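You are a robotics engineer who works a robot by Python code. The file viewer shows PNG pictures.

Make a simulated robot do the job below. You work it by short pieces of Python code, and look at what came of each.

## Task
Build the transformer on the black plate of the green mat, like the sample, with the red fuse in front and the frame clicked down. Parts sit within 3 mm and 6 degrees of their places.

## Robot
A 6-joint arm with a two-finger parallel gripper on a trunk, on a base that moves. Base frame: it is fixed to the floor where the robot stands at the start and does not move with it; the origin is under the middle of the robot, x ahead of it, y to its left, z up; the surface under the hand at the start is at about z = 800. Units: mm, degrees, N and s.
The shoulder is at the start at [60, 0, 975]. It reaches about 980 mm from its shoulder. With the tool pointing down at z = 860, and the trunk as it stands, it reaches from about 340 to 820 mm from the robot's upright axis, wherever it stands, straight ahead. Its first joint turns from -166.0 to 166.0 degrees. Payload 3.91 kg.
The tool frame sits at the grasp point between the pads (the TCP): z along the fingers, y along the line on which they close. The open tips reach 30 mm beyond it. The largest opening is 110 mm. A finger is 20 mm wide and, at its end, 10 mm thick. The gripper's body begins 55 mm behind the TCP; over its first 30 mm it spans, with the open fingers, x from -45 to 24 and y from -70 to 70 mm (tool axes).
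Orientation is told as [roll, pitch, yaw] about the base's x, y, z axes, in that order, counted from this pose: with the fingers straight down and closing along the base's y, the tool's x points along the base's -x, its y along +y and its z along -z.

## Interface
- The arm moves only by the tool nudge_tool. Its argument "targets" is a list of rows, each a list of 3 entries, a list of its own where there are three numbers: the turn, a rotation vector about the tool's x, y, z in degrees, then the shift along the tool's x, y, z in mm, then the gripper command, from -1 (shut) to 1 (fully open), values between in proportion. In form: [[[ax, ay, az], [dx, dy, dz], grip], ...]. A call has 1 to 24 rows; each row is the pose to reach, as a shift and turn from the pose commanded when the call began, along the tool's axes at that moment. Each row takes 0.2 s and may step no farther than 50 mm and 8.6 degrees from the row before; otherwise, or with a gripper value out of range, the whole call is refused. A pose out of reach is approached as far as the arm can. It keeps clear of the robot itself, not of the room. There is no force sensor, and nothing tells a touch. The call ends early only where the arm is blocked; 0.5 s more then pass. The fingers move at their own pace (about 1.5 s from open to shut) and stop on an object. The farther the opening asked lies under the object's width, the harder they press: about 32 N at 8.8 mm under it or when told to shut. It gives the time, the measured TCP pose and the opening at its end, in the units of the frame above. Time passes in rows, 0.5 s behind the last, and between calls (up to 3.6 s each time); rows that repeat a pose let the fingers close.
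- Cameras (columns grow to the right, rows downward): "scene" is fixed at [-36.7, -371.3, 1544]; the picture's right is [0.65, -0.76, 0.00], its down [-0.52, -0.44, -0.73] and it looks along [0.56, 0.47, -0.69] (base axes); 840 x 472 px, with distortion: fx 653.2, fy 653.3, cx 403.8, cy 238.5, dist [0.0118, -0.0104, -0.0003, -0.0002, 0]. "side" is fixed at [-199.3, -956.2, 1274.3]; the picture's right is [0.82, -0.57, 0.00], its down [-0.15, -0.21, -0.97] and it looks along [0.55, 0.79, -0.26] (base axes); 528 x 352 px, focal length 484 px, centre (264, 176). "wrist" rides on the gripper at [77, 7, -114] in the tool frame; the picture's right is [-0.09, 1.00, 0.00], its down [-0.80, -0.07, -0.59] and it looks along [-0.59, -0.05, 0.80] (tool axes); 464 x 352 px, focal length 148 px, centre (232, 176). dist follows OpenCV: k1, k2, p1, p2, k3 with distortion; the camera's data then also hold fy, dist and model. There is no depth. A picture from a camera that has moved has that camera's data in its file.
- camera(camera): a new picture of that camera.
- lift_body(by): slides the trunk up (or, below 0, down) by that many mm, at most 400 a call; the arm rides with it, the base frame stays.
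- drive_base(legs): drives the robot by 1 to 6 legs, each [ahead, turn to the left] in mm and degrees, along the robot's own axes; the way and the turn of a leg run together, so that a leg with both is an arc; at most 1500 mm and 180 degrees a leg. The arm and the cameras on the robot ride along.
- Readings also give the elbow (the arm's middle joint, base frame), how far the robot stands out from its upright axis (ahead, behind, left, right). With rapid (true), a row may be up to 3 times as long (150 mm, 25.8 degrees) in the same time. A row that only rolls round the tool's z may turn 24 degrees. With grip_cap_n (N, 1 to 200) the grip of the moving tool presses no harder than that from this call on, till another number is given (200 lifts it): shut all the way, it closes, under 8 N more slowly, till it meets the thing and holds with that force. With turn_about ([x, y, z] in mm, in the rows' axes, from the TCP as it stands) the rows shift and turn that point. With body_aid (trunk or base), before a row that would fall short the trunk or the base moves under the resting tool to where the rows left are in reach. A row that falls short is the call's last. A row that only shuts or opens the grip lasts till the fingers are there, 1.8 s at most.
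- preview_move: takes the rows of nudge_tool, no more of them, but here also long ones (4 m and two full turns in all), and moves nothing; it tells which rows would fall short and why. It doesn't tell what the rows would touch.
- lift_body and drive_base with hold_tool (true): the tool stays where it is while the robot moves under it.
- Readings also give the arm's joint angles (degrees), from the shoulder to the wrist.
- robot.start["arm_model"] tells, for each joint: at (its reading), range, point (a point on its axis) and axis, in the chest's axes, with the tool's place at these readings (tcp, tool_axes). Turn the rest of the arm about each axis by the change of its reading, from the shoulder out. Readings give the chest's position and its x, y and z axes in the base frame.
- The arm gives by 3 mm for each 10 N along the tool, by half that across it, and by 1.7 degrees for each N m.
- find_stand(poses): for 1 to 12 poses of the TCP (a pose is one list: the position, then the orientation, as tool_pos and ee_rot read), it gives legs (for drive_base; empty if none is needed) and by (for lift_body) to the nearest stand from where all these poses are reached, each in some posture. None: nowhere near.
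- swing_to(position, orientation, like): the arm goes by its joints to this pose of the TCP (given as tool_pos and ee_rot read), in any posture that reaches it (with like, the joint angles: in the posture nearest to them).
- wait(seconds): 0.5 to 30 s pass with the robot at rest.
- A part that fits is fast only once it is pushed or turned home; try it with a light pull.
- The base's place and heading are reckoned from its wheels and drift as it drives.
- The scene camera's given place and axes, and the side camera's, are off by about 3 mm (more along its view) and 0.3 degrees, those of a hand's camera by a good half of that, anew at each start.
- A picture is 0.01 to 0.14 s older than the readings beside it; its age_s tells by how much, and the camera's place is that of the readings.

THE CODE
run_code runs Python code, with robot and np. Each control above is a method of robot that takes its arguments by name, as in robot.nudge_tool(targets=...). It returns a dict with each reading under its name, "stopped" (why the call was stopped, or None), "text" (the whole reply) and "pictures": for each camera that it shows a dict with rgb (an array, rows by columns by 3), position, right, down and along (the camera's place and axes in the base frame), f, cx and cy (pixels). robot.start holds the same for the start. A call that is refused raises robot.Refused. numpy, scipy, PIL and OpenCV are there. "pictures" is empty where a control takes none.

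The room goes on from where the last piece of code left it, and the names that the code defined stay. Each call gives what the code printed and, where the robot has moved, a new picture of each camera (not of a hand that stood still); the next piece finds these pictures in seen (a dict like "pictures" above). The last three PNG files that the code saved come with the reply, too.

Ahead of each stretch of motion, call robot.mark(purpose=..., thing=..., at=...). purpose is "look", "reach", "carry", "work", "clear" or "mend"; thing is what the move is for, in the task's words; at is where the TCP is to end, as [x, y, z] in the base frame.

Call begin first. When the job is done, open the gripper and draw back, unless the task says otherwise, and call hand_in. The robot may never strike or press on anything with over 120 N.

Request:
begin()

```text
The code runs in /workdir/runs/start0.
clock: 0.0
tool_pos: [411.0, 122.3, 1138.0]
ee_rot: [0.0, 0.0, 0.0]
gripper_width: 109.7
joint angles: [-19.2, -5.1, 0.0, 106.2, 0.0, 78.9, 19.2]
elbow: [62.6, 0.2, 1379.3]
trunk travel left (down, up): [-400.0, 210.0]
robot x, y, heading: [-2.3, -2.4, -0.2]
stands out: [461.0, 260.0, 263.0, 263.0]
chest position: [0.3, 0.1, 974.4]
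chest axes: [[1.0, 0.0, 0.0], [0.0, 1.0, 0.0], [0.0, 0.0, 1.0]]
at 0 s; pictures: scene, wrist, side
```

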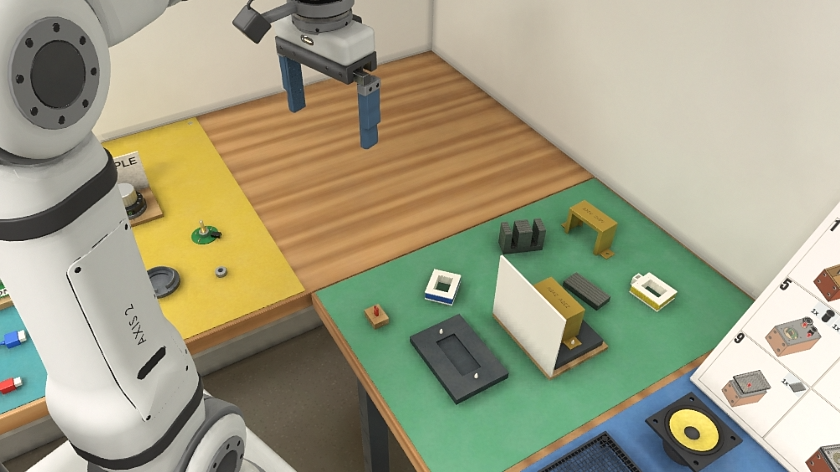

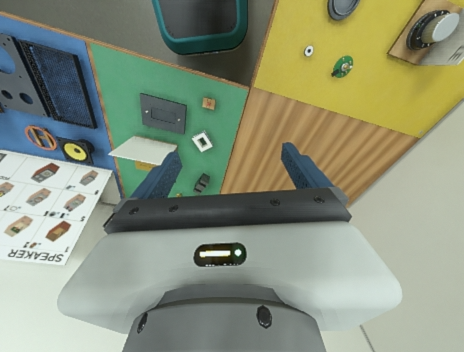

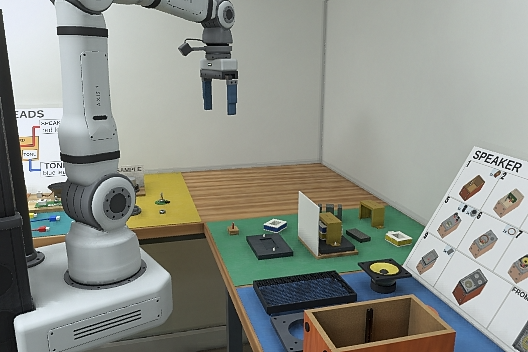

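```python
from PIL import Image
import cv2, os
print(robot.start.keys())
for k,v in robot.start.items():
    if k not in('pictures',): print(k, v)
P=robot.start['pictures']
for k,v in P.items():
    print(k,{a:(b if a!='rgb' else b.shape) for a,b in v.items()})
def crop(pic,box,s,name):
    im=Image.fromarray(pic['rgb'].astype(np.uint8)).crop(box)
    im=im.resize((int(im.width*s),int(im.height*s)),Image.LANCZOS); im.save(name)
crop(P['scene'],(340,180,700,420),4,'a.png')
crop(P['side'],(210,180,430,290),6,'b.png')
crop(P['wrist'],(90,60,260,210),6,'c.png')
print(os.getcwd())
```

```text
dict_keys(['stopped', 'text', 'clock', 'tool_pos', 'ee_rot', 'gripper_width', 'joint angles', 'elbow', 'trunk travel left (down, up)', 'robot x, y, heading', 'stands out', 'chest position', 'chest axes', 'pictures', 'arm_model'])
stopped None
text clock: 0.0
tool_pos: [411.0, 122.3, 1138.0]
ee_rot: [0.0, 0.0, 0.0]
gripper_width: 109.7
joint angles: [-19.2, -5.1, 0.0, 106.2, 0.0, 78.9, 19.2]
elbow: [62.6, 0.2, 1379.3]
trunk travel left (down, up): [-400.0, 210.0]
robot x, y, heading: [-2.3, -2.4, -0.2]
stands out: [461.0, 260.0, 263.0, 263.0]
chest position: [0.3, 0.1, 974.4]
chest axes: [[1.0, 0.0, 0.0], [0.0, 1.0, 0.0], [0.0, 0.0, 1.0]]
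clock 0.0
tool_pos [411.0, 122.3, 1138.0]
ee_rot [0.0, 0.0, 0.0]
gripper_width 109.7
joint angles [-19.2, -5.1, 0.0, 106.2, 0.0, 78.9, 19.2]
elbow [62.6, 0.2, 1379.3]
trunk travel left (down, up) [-400.0, 210.0]
robot x, y, heading [-2.3, -2.4, -0.2]
stands out [461.0, 260.0, 263.0, 263.0]
chest position [0.3, 0.1, 974.4]
chest axes [[1.0, 0.0, 0.0], [0.0, 1.0, 0.0], [0.0, 0.0, 1.0]]
arm_model {'at': [-19.21, -5.12, 0.0, 106.2, 0.0, 78.92, 19.21], 'range': [[-164.0, 164.0], [-84.0, 118.0], [0.0, 0.0], [2.0, 147.0], [-164.0, 164.0], [-115.0, 115.0], [-172.0, 172.0]], 'point': [[60.0, 0.0, -159.8], [60.0, 0.0, 0.2], [49.8, -3.6, 119.7], [61.8, 0.6, 401.9], [178.3, 41.2, 416.3], [411.5, 122.5, 367.9], [411.5, 122.5, 297.9]], 'axis': [[0.0, 0.0, -1.0], [-0.329, 0.9443, 0.0], [0.0, 0.0, 0.0], [-0.329, 0.9443, 0.0], [0.9267, 0.3229, -0.1921], [-0.329, 0.9443, 0.0], [0.0001, 0.0, -1.0]], 'slides': [False, False, False, False, False, False, False], 'tcp': [411.5, 122.5, 162.9], 'tool_axes': [[-1.0, -0.0001, -0.0001], [-0.0001, 1.0, 0.0], [0.0001, 0.0, -1.0]]}
scene {'position': array([ -36.7, -371.3, 1544. ]), 'right': array([ 0.6452, -0.764 ,  0.    ]), 'down': array([-0.5235, -0.4421, -0.7284]), 'along': array([ 0.5565,  0.4699, -0.6852]), 'f': 653.2, 'cx': 403.8, 'cy': 238.5, 'fy': 653.3, 'dist': array([ 0.0118, -0.0104, -0.0003, -0.0002,  0.    ]), 'model': 'radial', 'age_s': 0.096, 'rgb': (472, 840, 3)}
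wrist {'position': array([ 335.1,  129. , 1252.4]), 'right': array([ 8.770e-02,  9.961e-01, -2.000e-04]), 'down': array([ 0.7998, -0.0704,  0.5961]), 'along': array([ 0.5938, -0.0524, -0.8029]), 'f': 148.0, 'cx': 232.0, 'cy': 176.0, 'age_s': 0.103, 'rgb': (352, 464, 3)}
side {'position': array([-199.3, -956.2, 1274.3]), 'right': array([ 0.8228, -0.5684,  0.    ]), 'down': array([-0.1481, -0.2143, -0.9655]), 'along': array([ 0.5488,  0.7944, -0.2605]), 'f': 483.6, 'cx': 264.0, 'cy': 176.0, 'age_s': 0.122, 'rgb': (352, 528, 3)}
/workdir/runs/start0
at 0 s; pictures: a.png, b.png, c.png
```

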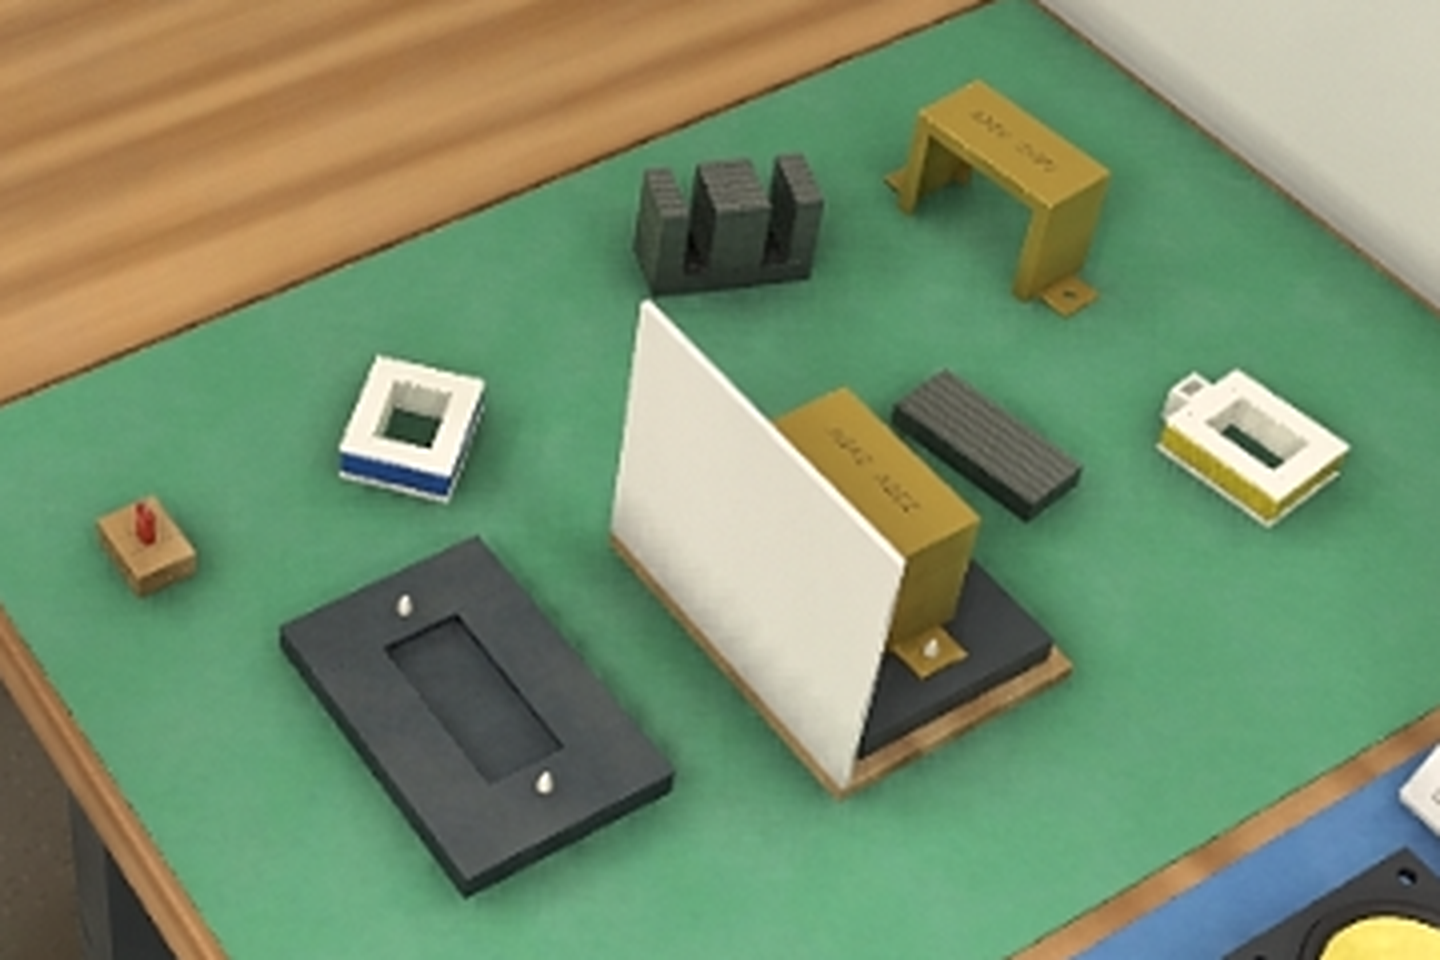

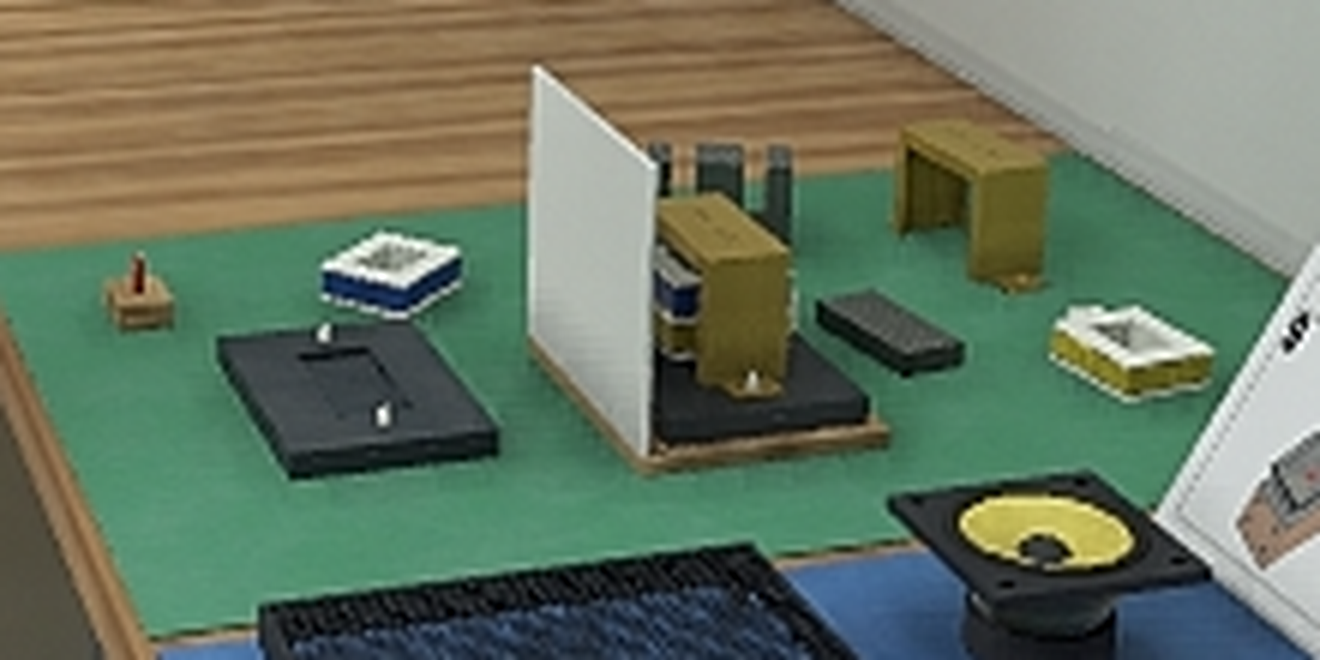

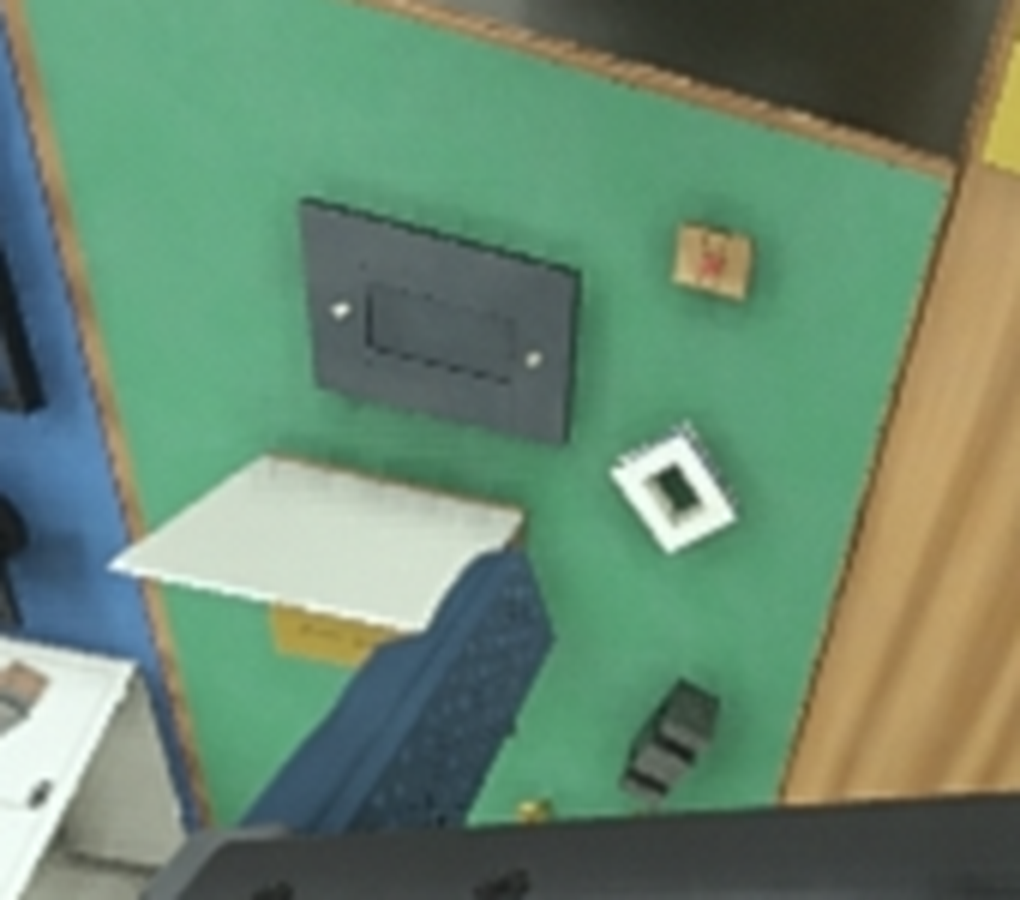

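```python
def ray(pic,u,v):
    f=pic['f']; fy=pic.get('fy',f)
    if 'dist' in pic and pic['dist'] is not None:
        K=np.array([[f,0,pic['cx']],[0,fy,pic['cy']],[0,0,1.]])
        x,y=cv2.undistortPoints(np.array([[[u,v]]],float),K,np.array(pic['dist'],float))[0,0]
    else: x,y=(u-pic['cx'])/f,(v-pic['cy'])/fy
    d=np.array(pic['along'])+x*np.array(pic['right'])+y*np.array(pic['down'])
    return np.array(pic['position'],float),d/np.linalg.norm(d)
def onz(pic,u,v,z):
    o,d=ray(pic,u,v); return o+d*(z-o[2])/d[2]
def proj(pic,p):
    p=np.atleast_2d(np.array(p,float))-np.array(pic['position'])
    x=p@np.array(pic['right']);y=p@np.array(pic['down']);z=p@np.array(pic['along'])
    x=x/z;y=y/z
    if 'dist' in pic and pic['dist'] is not None:
        k1,k2,p1,p2,k3=pic['dist'];r2=x*x+y*y;s=1+k1*r2+k2*r2*r2+k3*r2**3
        x,y=x*s+2*p1*x*y+p2*(r2+2*x*x),y*s+p1*(r2+2*y*y)+2*p2*x*y
    return np.stack([pic['cx']+pic['f']*x,pic['cy']+pic.get('fy',pic['f'])*y],1)
def tri(obs):
    A=np.zeros((3,3));b=np.zeros(3);R=[]
    for pic,u,v in obs:
        o,d=ray(pic,u,v);M=np.eye(3)-np.outer(d,d);A+=M;b+=M@o;R.append((o,M))
    p=np.linalg.solve(A,b)
    return p,[round(float(np.linalg.norm(M@(p-o))),1) for o,M in R]
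np.set_printoptions(precision=1,suppress=True)
S=P['scene'];D=P['side'];W=P['wrist']
s=lambda x,y:(S,340+x/4-0.5,180+y/4-0.5)
d=lambda x,y:(D,210+x/6-0.5,180+y/6-0.5)
w=lambda x,y:(W,90+x/6-0.5,60+y/6-0.5)
for n,o in dict(pin1=[s(404,604),d(324,332),w(533,358)],pin2=[s(545,782),d(383,413),w(340,310)],
 pl_a=[s(280,630),d(218,338),w(580,272)],pl_b=[s(467,880),d(290,459),w(302,203)],pl_c=[s(674,772),d(498,430),w(318,387)],pl_d=[s(477,537),d(415,322),w(568,443)],
 card1=[s(647,301),d(537,66),w(425,632)],card2=[s(903,563),d(656,162),w(110,568)],
 fuse=[s(144,505),d(140,255)],fr1=[s(1110,175),d(1047,160)],fr2=[s(1048,207),d(985,170)],fr3=[s(920,112),d(900,127)],
 sfr1=[s(980,520),d(789,250)],spin=[s(931,648),d(752,381)],ibar=[s(1030,505),d(905,358)],ycoil=[s(1350,447),d(1215,350)],
 matc=[s(-108,447),d(-35,258),w(950,178)]).items():
    print(n,*tri(o), tri(o[:2]))
ims=[robot.camera(camera='scene')['pictures']['scene']['rgb'].astype(float) for i in range(8)]
S0=dict(S);S0['rgb']=np.mean(ims,0)
ims=[robot.camera(camera='side')['pictures']['side']['rgb'].astype(float) for i in range(8)]
D0=dict(D);D0['rgb']=np.mean(ims,0)
crop(S0,(490,190,690,330),7,'a.png')
crop(D0,(290,190,420,265),10,'b.png')
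crop(S0,(355,260,515,410),7,'c.png')
```

```text
pin1 [440.3 -33.5 819.6] [2.4, 3.0, 1.8] (array([436.4, -36.9, 822.8]), [1.9, 1.9])
pin2 [ 411.6 -115.1  819.6] [2.3, 2.9, 1.9] (array([ 407.7, -118.2,  823. ]), [1.7, 1.7])
pl_a [407.   -3.7 813.8] [3.1, 3.1, 1.7] (array([402.3,  -9. , 818.6]), [1.8, 1.8])
pl_b [ 368.5 -115.9  812.4] [1.8, 3.6, 2.5] (array([ 365.2, -118. ,  814.9]), [2.2, 2.2])
pl_c [ 445.6 -143.8  814.6] [2.4, 2.9, 1.8] (array([ 441.6, -146.8,  817.9]), [1.8, 1.8])
pl_d [486.2 -31.8 812.6] [2.1, 1.5, 1.0] (array([483.5, -35.1, 815.5]), [1.1, 1.1])
card1 [519.3 -70.5 931.7] [0.9, 2.2, 1.3] (array([518.5, -70.6, 931.6]), [1.5, 1.5])
card2 [ 479.6 -190.1  929.2] [2.2, 1.9, 1.6] (array([ 475.3, -193.1,  932.1]), [0.5, 0.5])
fuse [404.2  56.  834.7] [1.9, 1.9] (array([404.2,  56. , 834.7]), [1.9, 1.9])
fr1 [ 755.3 -135.7  863.5] [1.0, 1.0] (array([ 755.3, -135.7,  863.5]), [1.0, 1.0])
fr2 [ 726.6 -125.4  861.1] [0.4, 0.4] (array([ 726.6, -125.4,  861.1]), [0.4, 0.4])
fr3 [743.2 -59.  860.9] [1.6, 1.6] (array([743.2, -59. , 860.9]), [1.6, 1.6])
sfr1 [ 550.1 -188.1  880.8] [1.2, 1.2] (array([ 550.1, -188.1,  880.8]), [1.2, 1.2])
spin [ 532.2 -189.6  831.2] [1.4, 1.4] (array([ 532.2, -189.6,  831.2]), [1.4, 1.4])
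ibar [ 625.9 -180.5  815.6] [1.5, 1.5] (array([ 625.9, -180.5,  815.6]), [1.5, 1.5])
ycoil [ 720.7 -259.3  823.5] [1.2, 1.2] (array([ 720.7, -259.3,  823.5]), [1.2, 1.2])
matc [383.1 167.9 803.6] [2.4, 6.8, 4.5] (array([379.8, 166.7, 805.1]), [4.5, 4.5])
at 0 s; pictures: a.png, b.png, c.png
```

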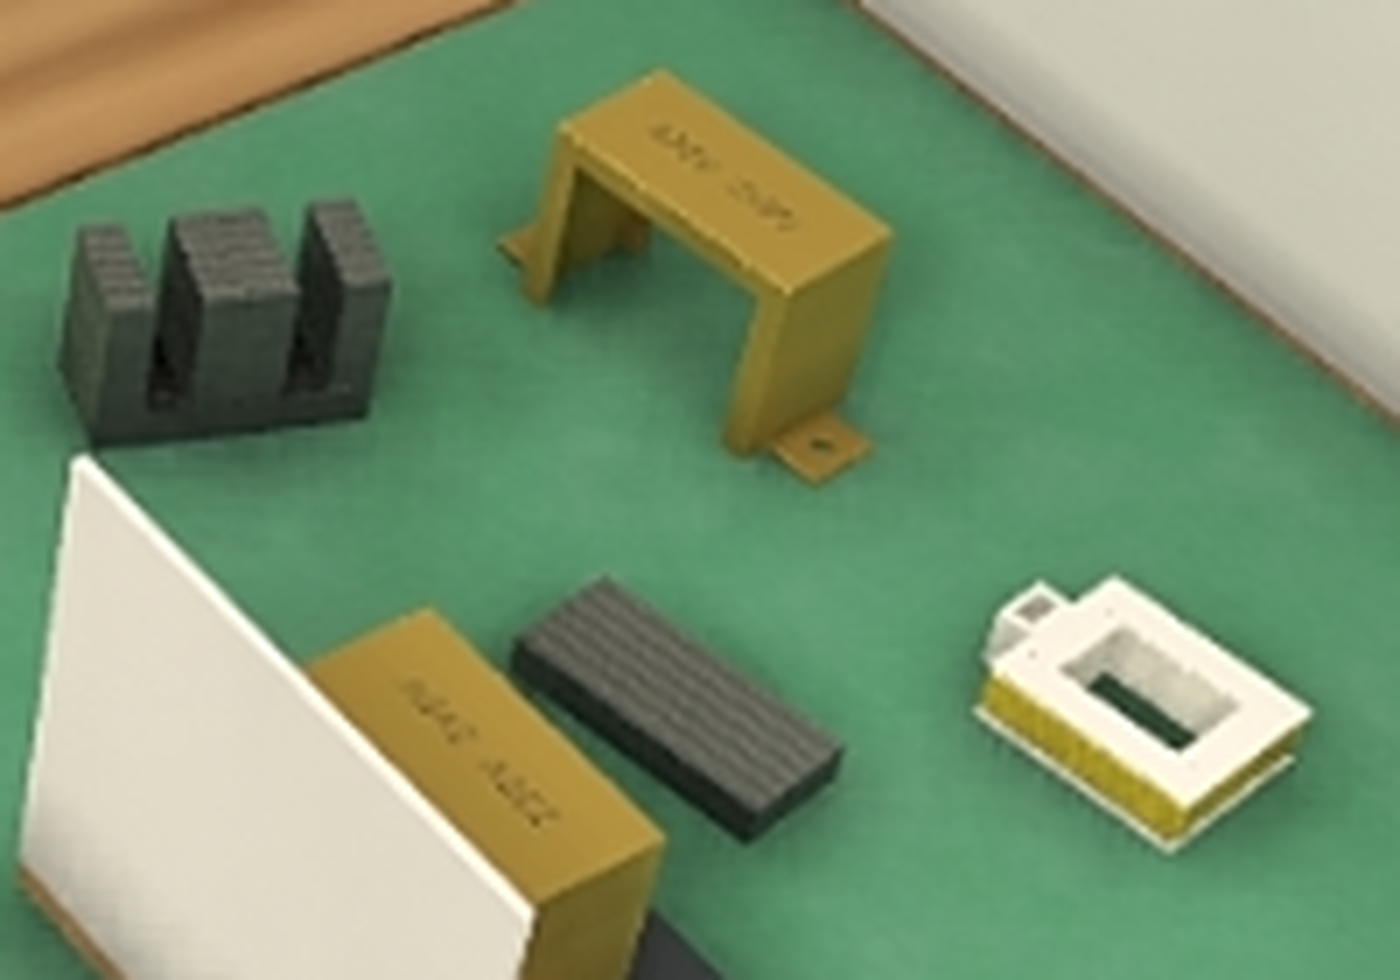

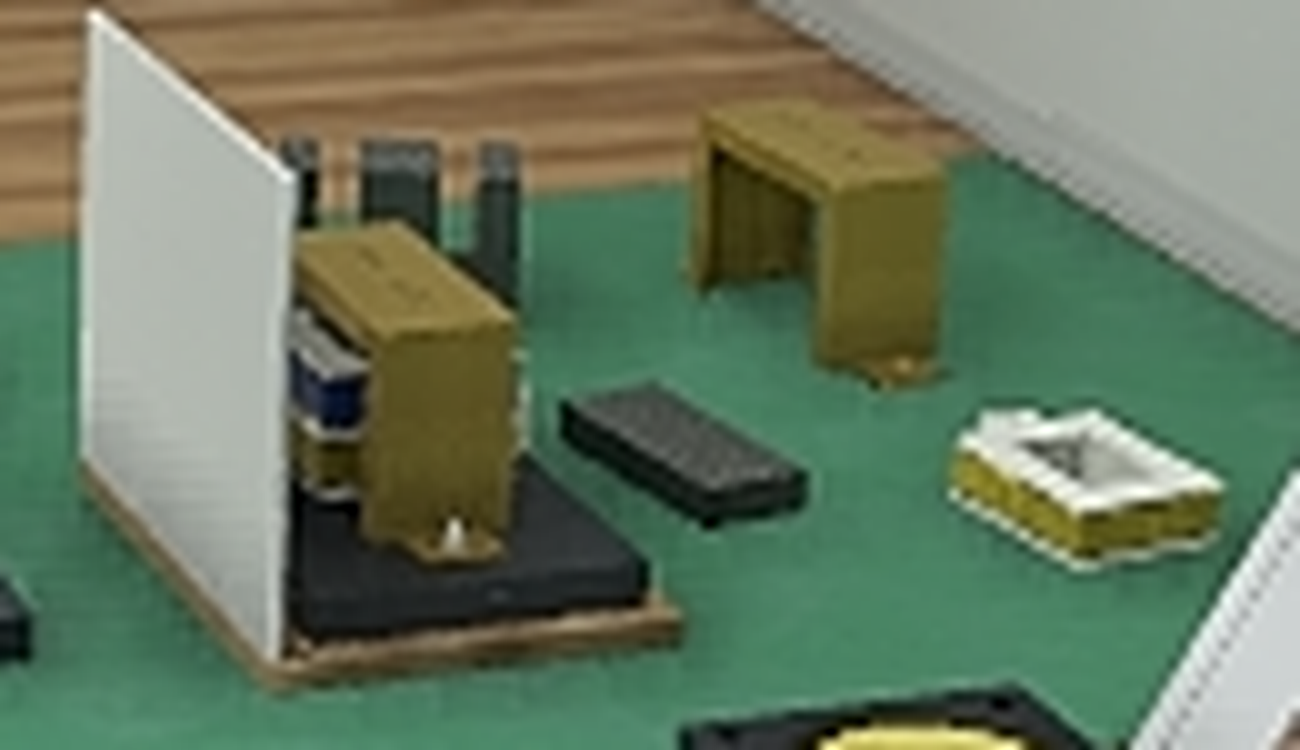

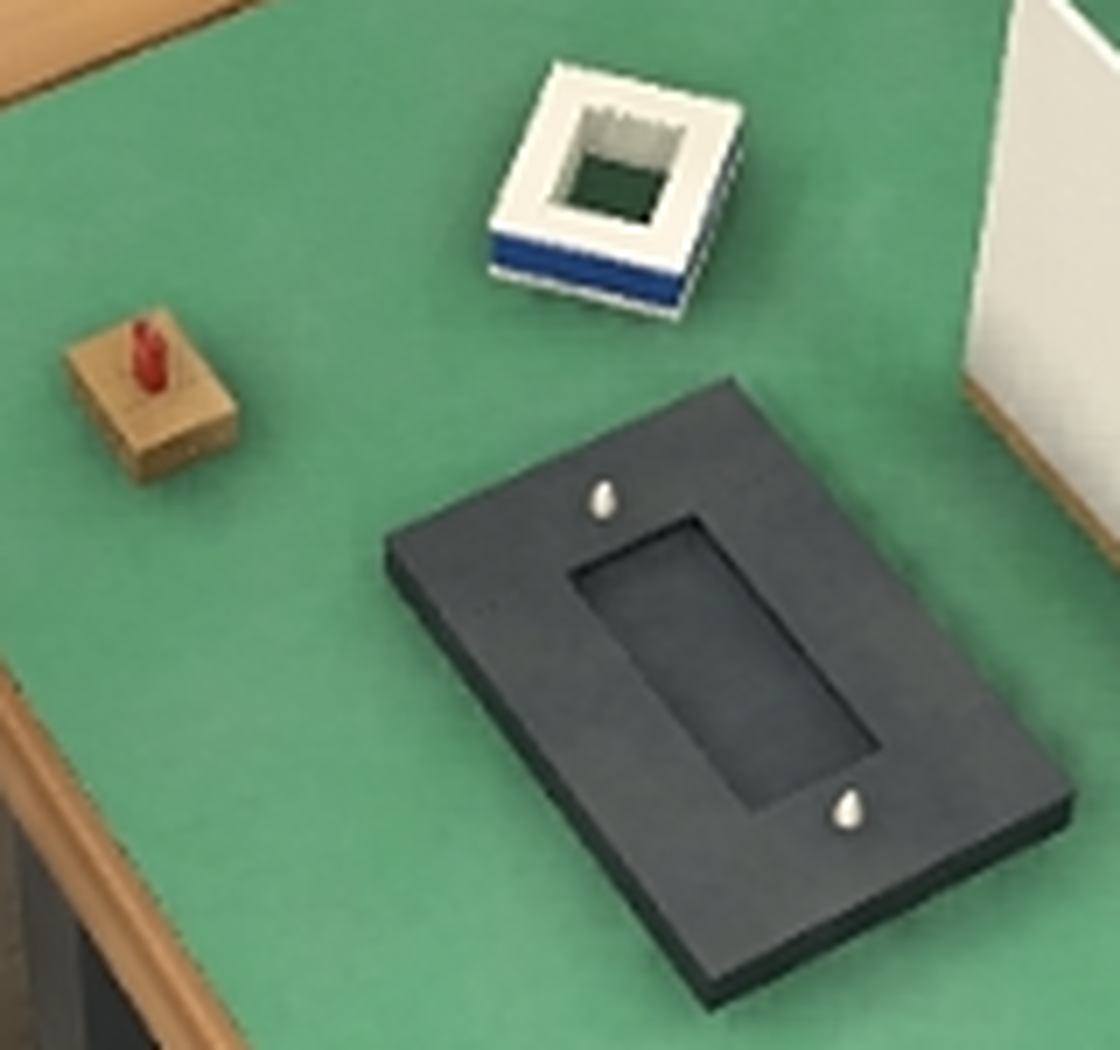

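```python
sa=lambda x,y:(S,490+x/7-0.5,190+y/7-0.5)
sc=lambda x,y:(S,355+x/7-0.5,260+y/7-0.5)
def quad(name,pts,z):
    p=np.array([onz(*q,z) for q in pts])[:,:2]
    e=[p[(i+1)%4]-p[i] for i in range(4)]
    print(name,'c',p.mean(0),'len',[round(np.linalg.norm(x),1) for x in e],'ang',[round(np.degrees(np.arctan2(x[1],x[0])),1) for x in e])
def height(top,bot,z0):
    b=onz(*bot,z0);o,dd=ray(*top);t=((b-o)[:2]@dd[:2])/(dd[:2]@dd[:2]);return round((o+t*dd)[2]-z0,1)
z0=802
print('hE',height(sa(390,280),sa(368,417),z0),height(sa(108,307),sa(95,443),z0))
print('hF',height(sa(788,293),sa(748,457),z0))
print('hI',height(sa(755,813),sa(750,842),z0))
print('hY',height(sa(1180,806),sa(1168,850),z0))
print('hB',height(sc(683,273),sc(679,319),z0))
print('hP',height(sc(712,982),sc(711,1011),z0))
print('hH',height(sc(138,452),sc(140,486),z0))
quad('E',[sa(78,230),sa(355,200),sa(390,280),sa(108,307)],z0+44)
quad('Emid',[sa(170,218),sa(262,208),sa(298,288),sa(204,298)],z0+44)
quad('F',[sa(560,127),sa(662,69),sa(893,231),sa(788,293)],z0+58)
quad('I',[sa(512,645),sa(606,577),sa(845,745),sa(755,813)],z0+11)
quad('Y',[sa(988,668),sa(1115,576),sa(1312,711),sa(1180,806)],z0+16)
quad('Yw',[sa(1058,672),sa(1122,626),sa(1242,706),sa(1180,751)],z0+16)
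quad('Yp',[sa(1002,612),sa(1043,582),sa(1072,602),sa(1032,632)],z0+16)
quad('B',[sc(556,61),sc(744,106),sc(683,273),sc(490,226)],z0+16)
quad('Bw',[sc(585,106),sc(686,127),sc(652,226),sc(550,202)],z0+16)
quad('P',[sc(385,541),sc(731,376),sc(1075,792),sc(712,982)],z0+11)
quad('Pr',[sc(568,573),sc(696,512),sc(882,745),sc(752,811)],z0+11)
quad('H',[sc(63,353),sc(163,308),sc(240,406),sc(138,452)],z0+13)
print(onz(*sc(602,510),z0+11),onz(*sc(848,820),z0+11),onz(*sc(153,385),z0+13))
print(os.cpu_count())
import scipy;print(scipy.__version__,cv2.__version__)
try:
    import numba;print('numba')
except Exception as e:print(e)
import shutil;print(shutil.which('gcc'))
```

```text
hE 42.9 42.6
hF 50.9
hI 9.0
hY 13.5
hB 14.8
hP 9.6
hH 11.0
E c [675.  -18.3] len [np.float64(65.7), np.float64(27.5), np.float64(65.3), np.float64(26.2)] ang [np.float64(-40.8), np.float64(-132.0), np.float64(138.1), np.float64(48.8)]
Emid c [675.4 -18.1] len [np.float64(21.8), np.float64(27.5), np.float64(21.9), np.float64(27.4)] ang [np.float64(-40.7), np.float64(-130.7), np.float64(138.9), np.float64(49.3)]
F c [754.2 -96.4] len [np.float64(34.5), np.float64(69.5), np.float64(34.7), np.float64(69.0)] ang [np.float64(-12.9), np.float64(-104.3), np.float64(166.4), np.float64(75.5)]
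I c [ 650.5 -151.6] len [np.float64(31.9), np.float64(64.6), np.float64(30.1), np.float64(64.2)] ang [np.float64(-9.8), np.float64(-100.0), np.float64(169.5), np.float64(81.6)]
Y c [ 711.9 -229.3] len [np.float64(44.3), np.float64(50.5), np.float64(44.5), np.float64(49.4)] ang [np.float64(-11.6), np.float64(-101.9), np.float64(167.0), np.float64(77.8)]
Yw c [ 712.3 -229.6] len [np.float64(22.1), np.float64(30.2), np.float64(21.1), np.float64(30.0)] ang [np.float64(-12.0), np.float64(-100.5), np.float64(167.4), np.float64(81.3)]
Yp c [ 719.1 -200.4] len [np.float64(14.5), np.float64(7.7), np.float64(14.2), np.float64(7.8)] ang [np.float64(-11.1), np.float64(-101.7), np.float64(169.2), np.float64(80.0)]
B c [515.9  18. ] len [np.float64(42.9), np.float64(51.1), np.float64(42.6), np.float64(51.4)] ang [np.float64(-68.4), np.float64(-158.0), np.float64(111.9), np.float64(22.4)]
Bw c [515.9  18.1] len [np.float64(22.7), np.float64(30.3), np.float64(22.6), np.float64(29.6)] ang [np.float64(-66.0), np.float64(-156.8), np.float64(112.4), np.float64(23.3)]
P c [427.6 -76.1] len [np.float64(84.2), np.float64(119.4), np.float64(83.3), np.float64(118.6)] ang [np.float64(-19.0), np.float64(-110.0), np.float64(160.5), np.float64(70.4)]
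Pr c [428.6 -75.5] len [np.float64(30.6), np.float64(65.7), np.float64(30.2), np.float64(65.7)] ang [np.float64(-19.6), np.float64(-109.9), np.float64(160.4), np.float64(70.4)]
H c [407.8  56.7] len [np.float64(23.9), np.float64(31.4), np.float64(23.9), np.float64(31.2)] ang [np.float64(-18.7), np.float64(-107.8), np.float64(160.7), np.float64(72.2)]
[442.3 -34.9 813. ] [ 413.5 -116.5  813. ] [406.9  55.3 815. ]
2
1.16.1 4.12.0
No module named 'numba'
None
at 0 s; pictures: none, as the robot has not moved
```

```python
import time, pickle
from scipy.spatial.transform import Rotation as Rot
F0=np.diag([-1.,1,-1])
def Rof(rpy): return Rot.from_euler('xyz',rpy,degrees=True).as_matrix()@F0
def Ry(yaw): return Rof([0,0,yaw])
class C: pass
C.p=np.array([411.3,122.4,1137.7]);C.yaw=0.;C.w=110.
LOG=[]
def gcmd(w): return float(np.clip(w/55.-1,-1,1))
def rows_of(poses):
    R0=Ry(C.yaw);rows=[]
    for p,y,w in poses:
        rows.append([[0,0,float(-(y-C.yaw))],[float(x) for x in R0.T@(np.array(p)-C.p)],gcmd(w)])
    return rows
def send(poses,**kw):
    r=None
    for i in range(0,len(poses),24):
        ch=poses[i:i+24]
        r=robot.nudge_tool(targets=rows_of(ch),**kw)
        C.p=np.array(ch[-1][0],float);C.yaw=ch[-1][1];C.w=ch[-1][2]
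        LOG.append((C.p.copy(),C.yaw,C.w,r))
        print('cmd',C.p,round(C.yaw,2),'| got',r['tool_pos'],r['ee_rot'],'w',r['gripper_width'],'d',np.array(r['tool_pos'])-C.p,'t',r['clock'],'stopped',r['stopped'])
        if r['stopped']: print(r['text']);break
    return r
def plan(wps,v=45.,vr=8.2,blend=25.,acc=0.3,vend=None):
    """wps: list of (pos,yaw,width). Rounded corners, eased ends."""
    Q=np.array([[*C.p,C.yaw,C.w]]+[[*p,y,w] for p,y,w in wps],float)
    pts=[Q[0]]
    for i in range(1,len(Q)-1):
        a,b,c=Q[i-1],Q[i],Q[i+1]
        la=np.linalg.norm((b-a)[:3]);lc=np.linalg.norm((c-b)[:3])
        A=b+(a-b)*min(.5,blend/max(la,1e-6));B=b+(c-b)*min(.5,blend/max(lc,1e-6))
        for t in np.linspace(0,1,12): pts.append((1-t)**2*A+2*t*(1-t)*b+t*t*B)
    pts.append(Q[-1]);pts=np.array(pts)
    dd=np.diff(pts,axis=0)
    ds=np.maximum(np.linalg.norm(dd[:,:3],axis=1)/v,np.abs(dd[:,3])/vr)+1e-9
    s=np.r_[0,np.cumsum(ds)];L=s[-1]
    n=max(1,int(np.ceil(L)))
    while True:
        k=np.arange(n);sp=np.minimum(1,np.minimum((k+1)*acc,(n-k)*acc))
        if sp.sum()>=L: break
        n+=1
    ss=np.cumsum(sp)/sp.sum()*L
    out=np.stack([np.interp(ss,s,pts[:,j]) for j in range(5)],1)
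    return [(o[:3],o[3],o[4]) for o in out]
PICS={}
def snap(name,n=4,cams=('wrist','scene','side')):
    o={}
    for c in cams:
        rs=[robot.camera(camera=c) for i in range(n)]
        p=dict(rs[-1]['pictures'][c]);p['rgb']=np.mean([r['pictures'][c]['rgb'].astype(np.float32) for r in rs],0);o[c]=p
    o['cmd']=(C.p.copy(),C.yaw,C.w);o['r']={k:v for k,v in (LOG[-1][3] if LOG else robot.start).items() if k!='pictures'}
    PICS[name]=o;return o
snap('start',6)
ps=plan([((660,-10,985),125,60),((675,-18,920),139,56)],blend=50)
print(len(ps))
print(robot.preview_move(targets=rows_of(ps))['text'])
robot.mark(purpose='reach',thing='E core of the transformer',at=[675,-18,920])
r=send(ps)
o=snap('aboveE',6)
crop(o['wrist'],(0,0,464,230),3,'a.png')
```

```text
20
every row is in reach
cmd [675. -18. 920.] 139.0 | got [674.2, -17.1, 918.8] [0.0, -0.2, 139.3] w 55.8 d [-0.8  0.9 -1.2] t 4.7 stopped None
at 5 s; pictures: scene, wrist, side, a.png
```

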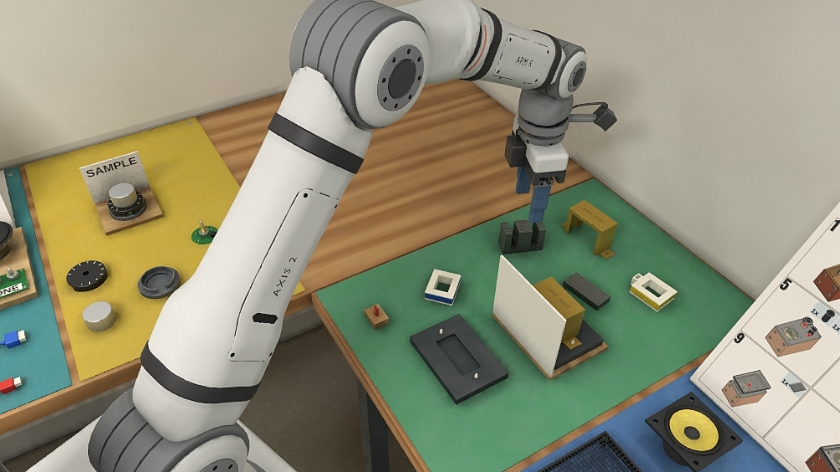

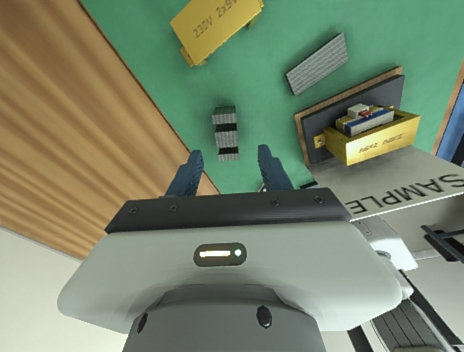

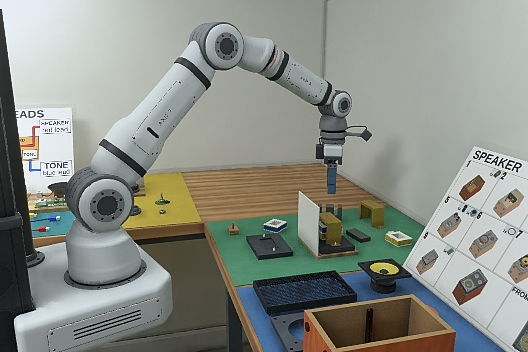

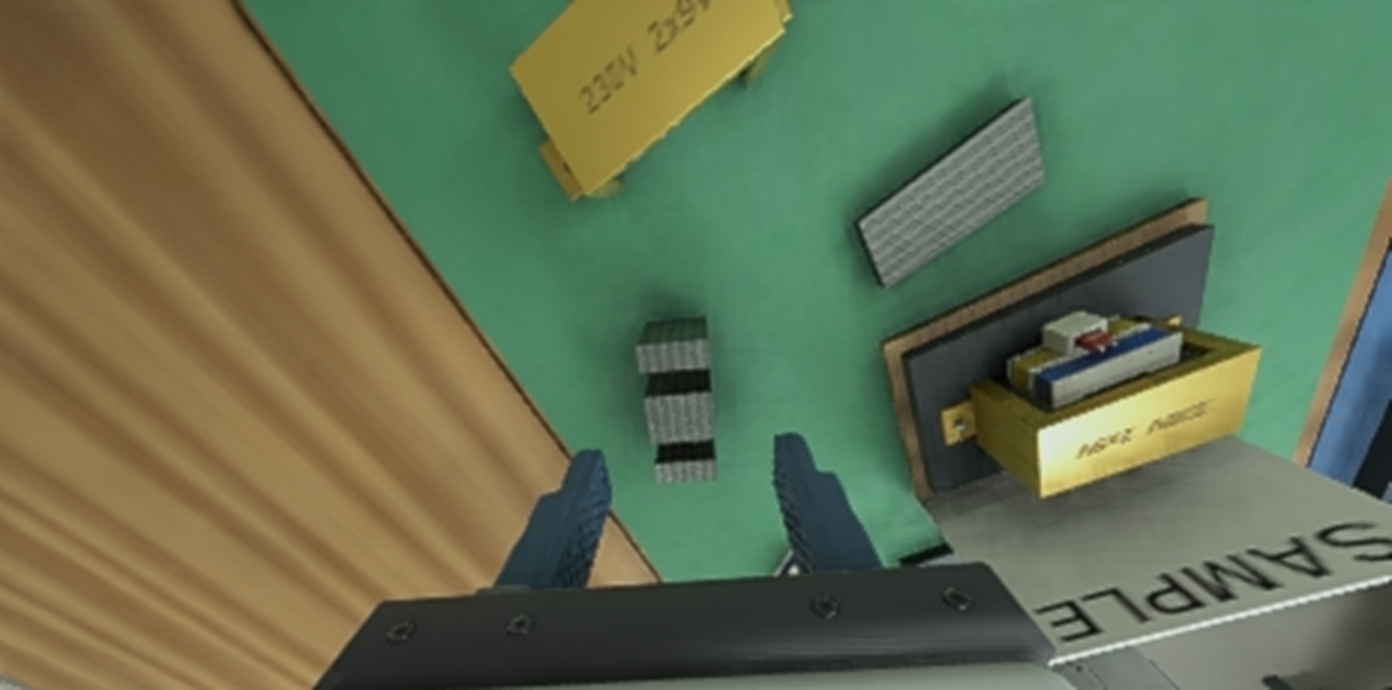

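```python
o=PICS['aboveE'];Wp=o['wrist']
print({k:v for k,v in Wp.items() if k!='rgb'})
def virt(pic,target,half,name=None,N=900,up=(0,0,1),ret=False):
    """re-project to a virtual camera at the same place looking at target; half = half-width in mm at the target"""
    o=np.array(pic['position']);a=np.array(target,float)-o;L=np.linalg.norm(a);a/=L
    r=np.cross(a,up);r/=np.linalg.norm(r);dn=np.cross(a,r)
    g=(np.arange(N)+.5-N/2)/(N/2)*half
    X,Y=np.meshgrid(g,g);pts=np.array(target,float)+X[...,None]*r+Y[...,None]*dn
    uv=proj(pic,pts.reshape(-1,3)).reshape(N,N,2).astype(np.float32)
    im=cv2.remap(pic['rgb'].astype(np.float32),uv[...,0],uv[...,1],cv2.INTER_CUBIC)
    im=np.clip(im,0,255).astype(np.uint8)
    if name: Image.fromarray(im).save(name)
    if ret: return im
virt(Wp,(560,-153,845),60,'a.png',1000)
crop(Wp,(325,92,405,145),16,'b.png')
crop(o['scene'],(480,120,620,260),7,'c.png')
print(o['r']['text'])
```

```text
{'position': array([ 728.8,  -72.9, 1033.8]), 'right': array([-0.7, -0.7,  0. ]), 'down': array([-0.6,  0.6,  0.6]), 'along': array([-0.4,  0.4, -0.8]), 'f': 148.0, 'cx': 232.0, 'cy': 176.0, 'age_s': 0.106}
clock: 4.7
tool_pos: [674.2, -17.1, 918.8]
ee_rot: [0.0, -0.2, 139.3]
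gripper_width: 55.8
joint angles: [1.7, 37.4, 0.0, 81.4, 0.2, 61.4, -141.1]
elbow: [334.5, -7.6, 1270.4]
joints allow a turn about the tool's z of: [310.0, -30.0]
trunk travel left (down, up): [-400.0, 210.0]
robot x, y, heading: [-2.3, -2.4, -0.2]
stands out: [754.0, 260.0, 263.0, 263.0]
chest position: [0.5, 0.2, 974.4]
chest axes: [[1.0, 0.0, -0.0002], [0.0, 1.0, -0.0001], [0.0002, 0.0001, 1.0]]
at 5 s; pictures: a.png, b.png, c.png
```

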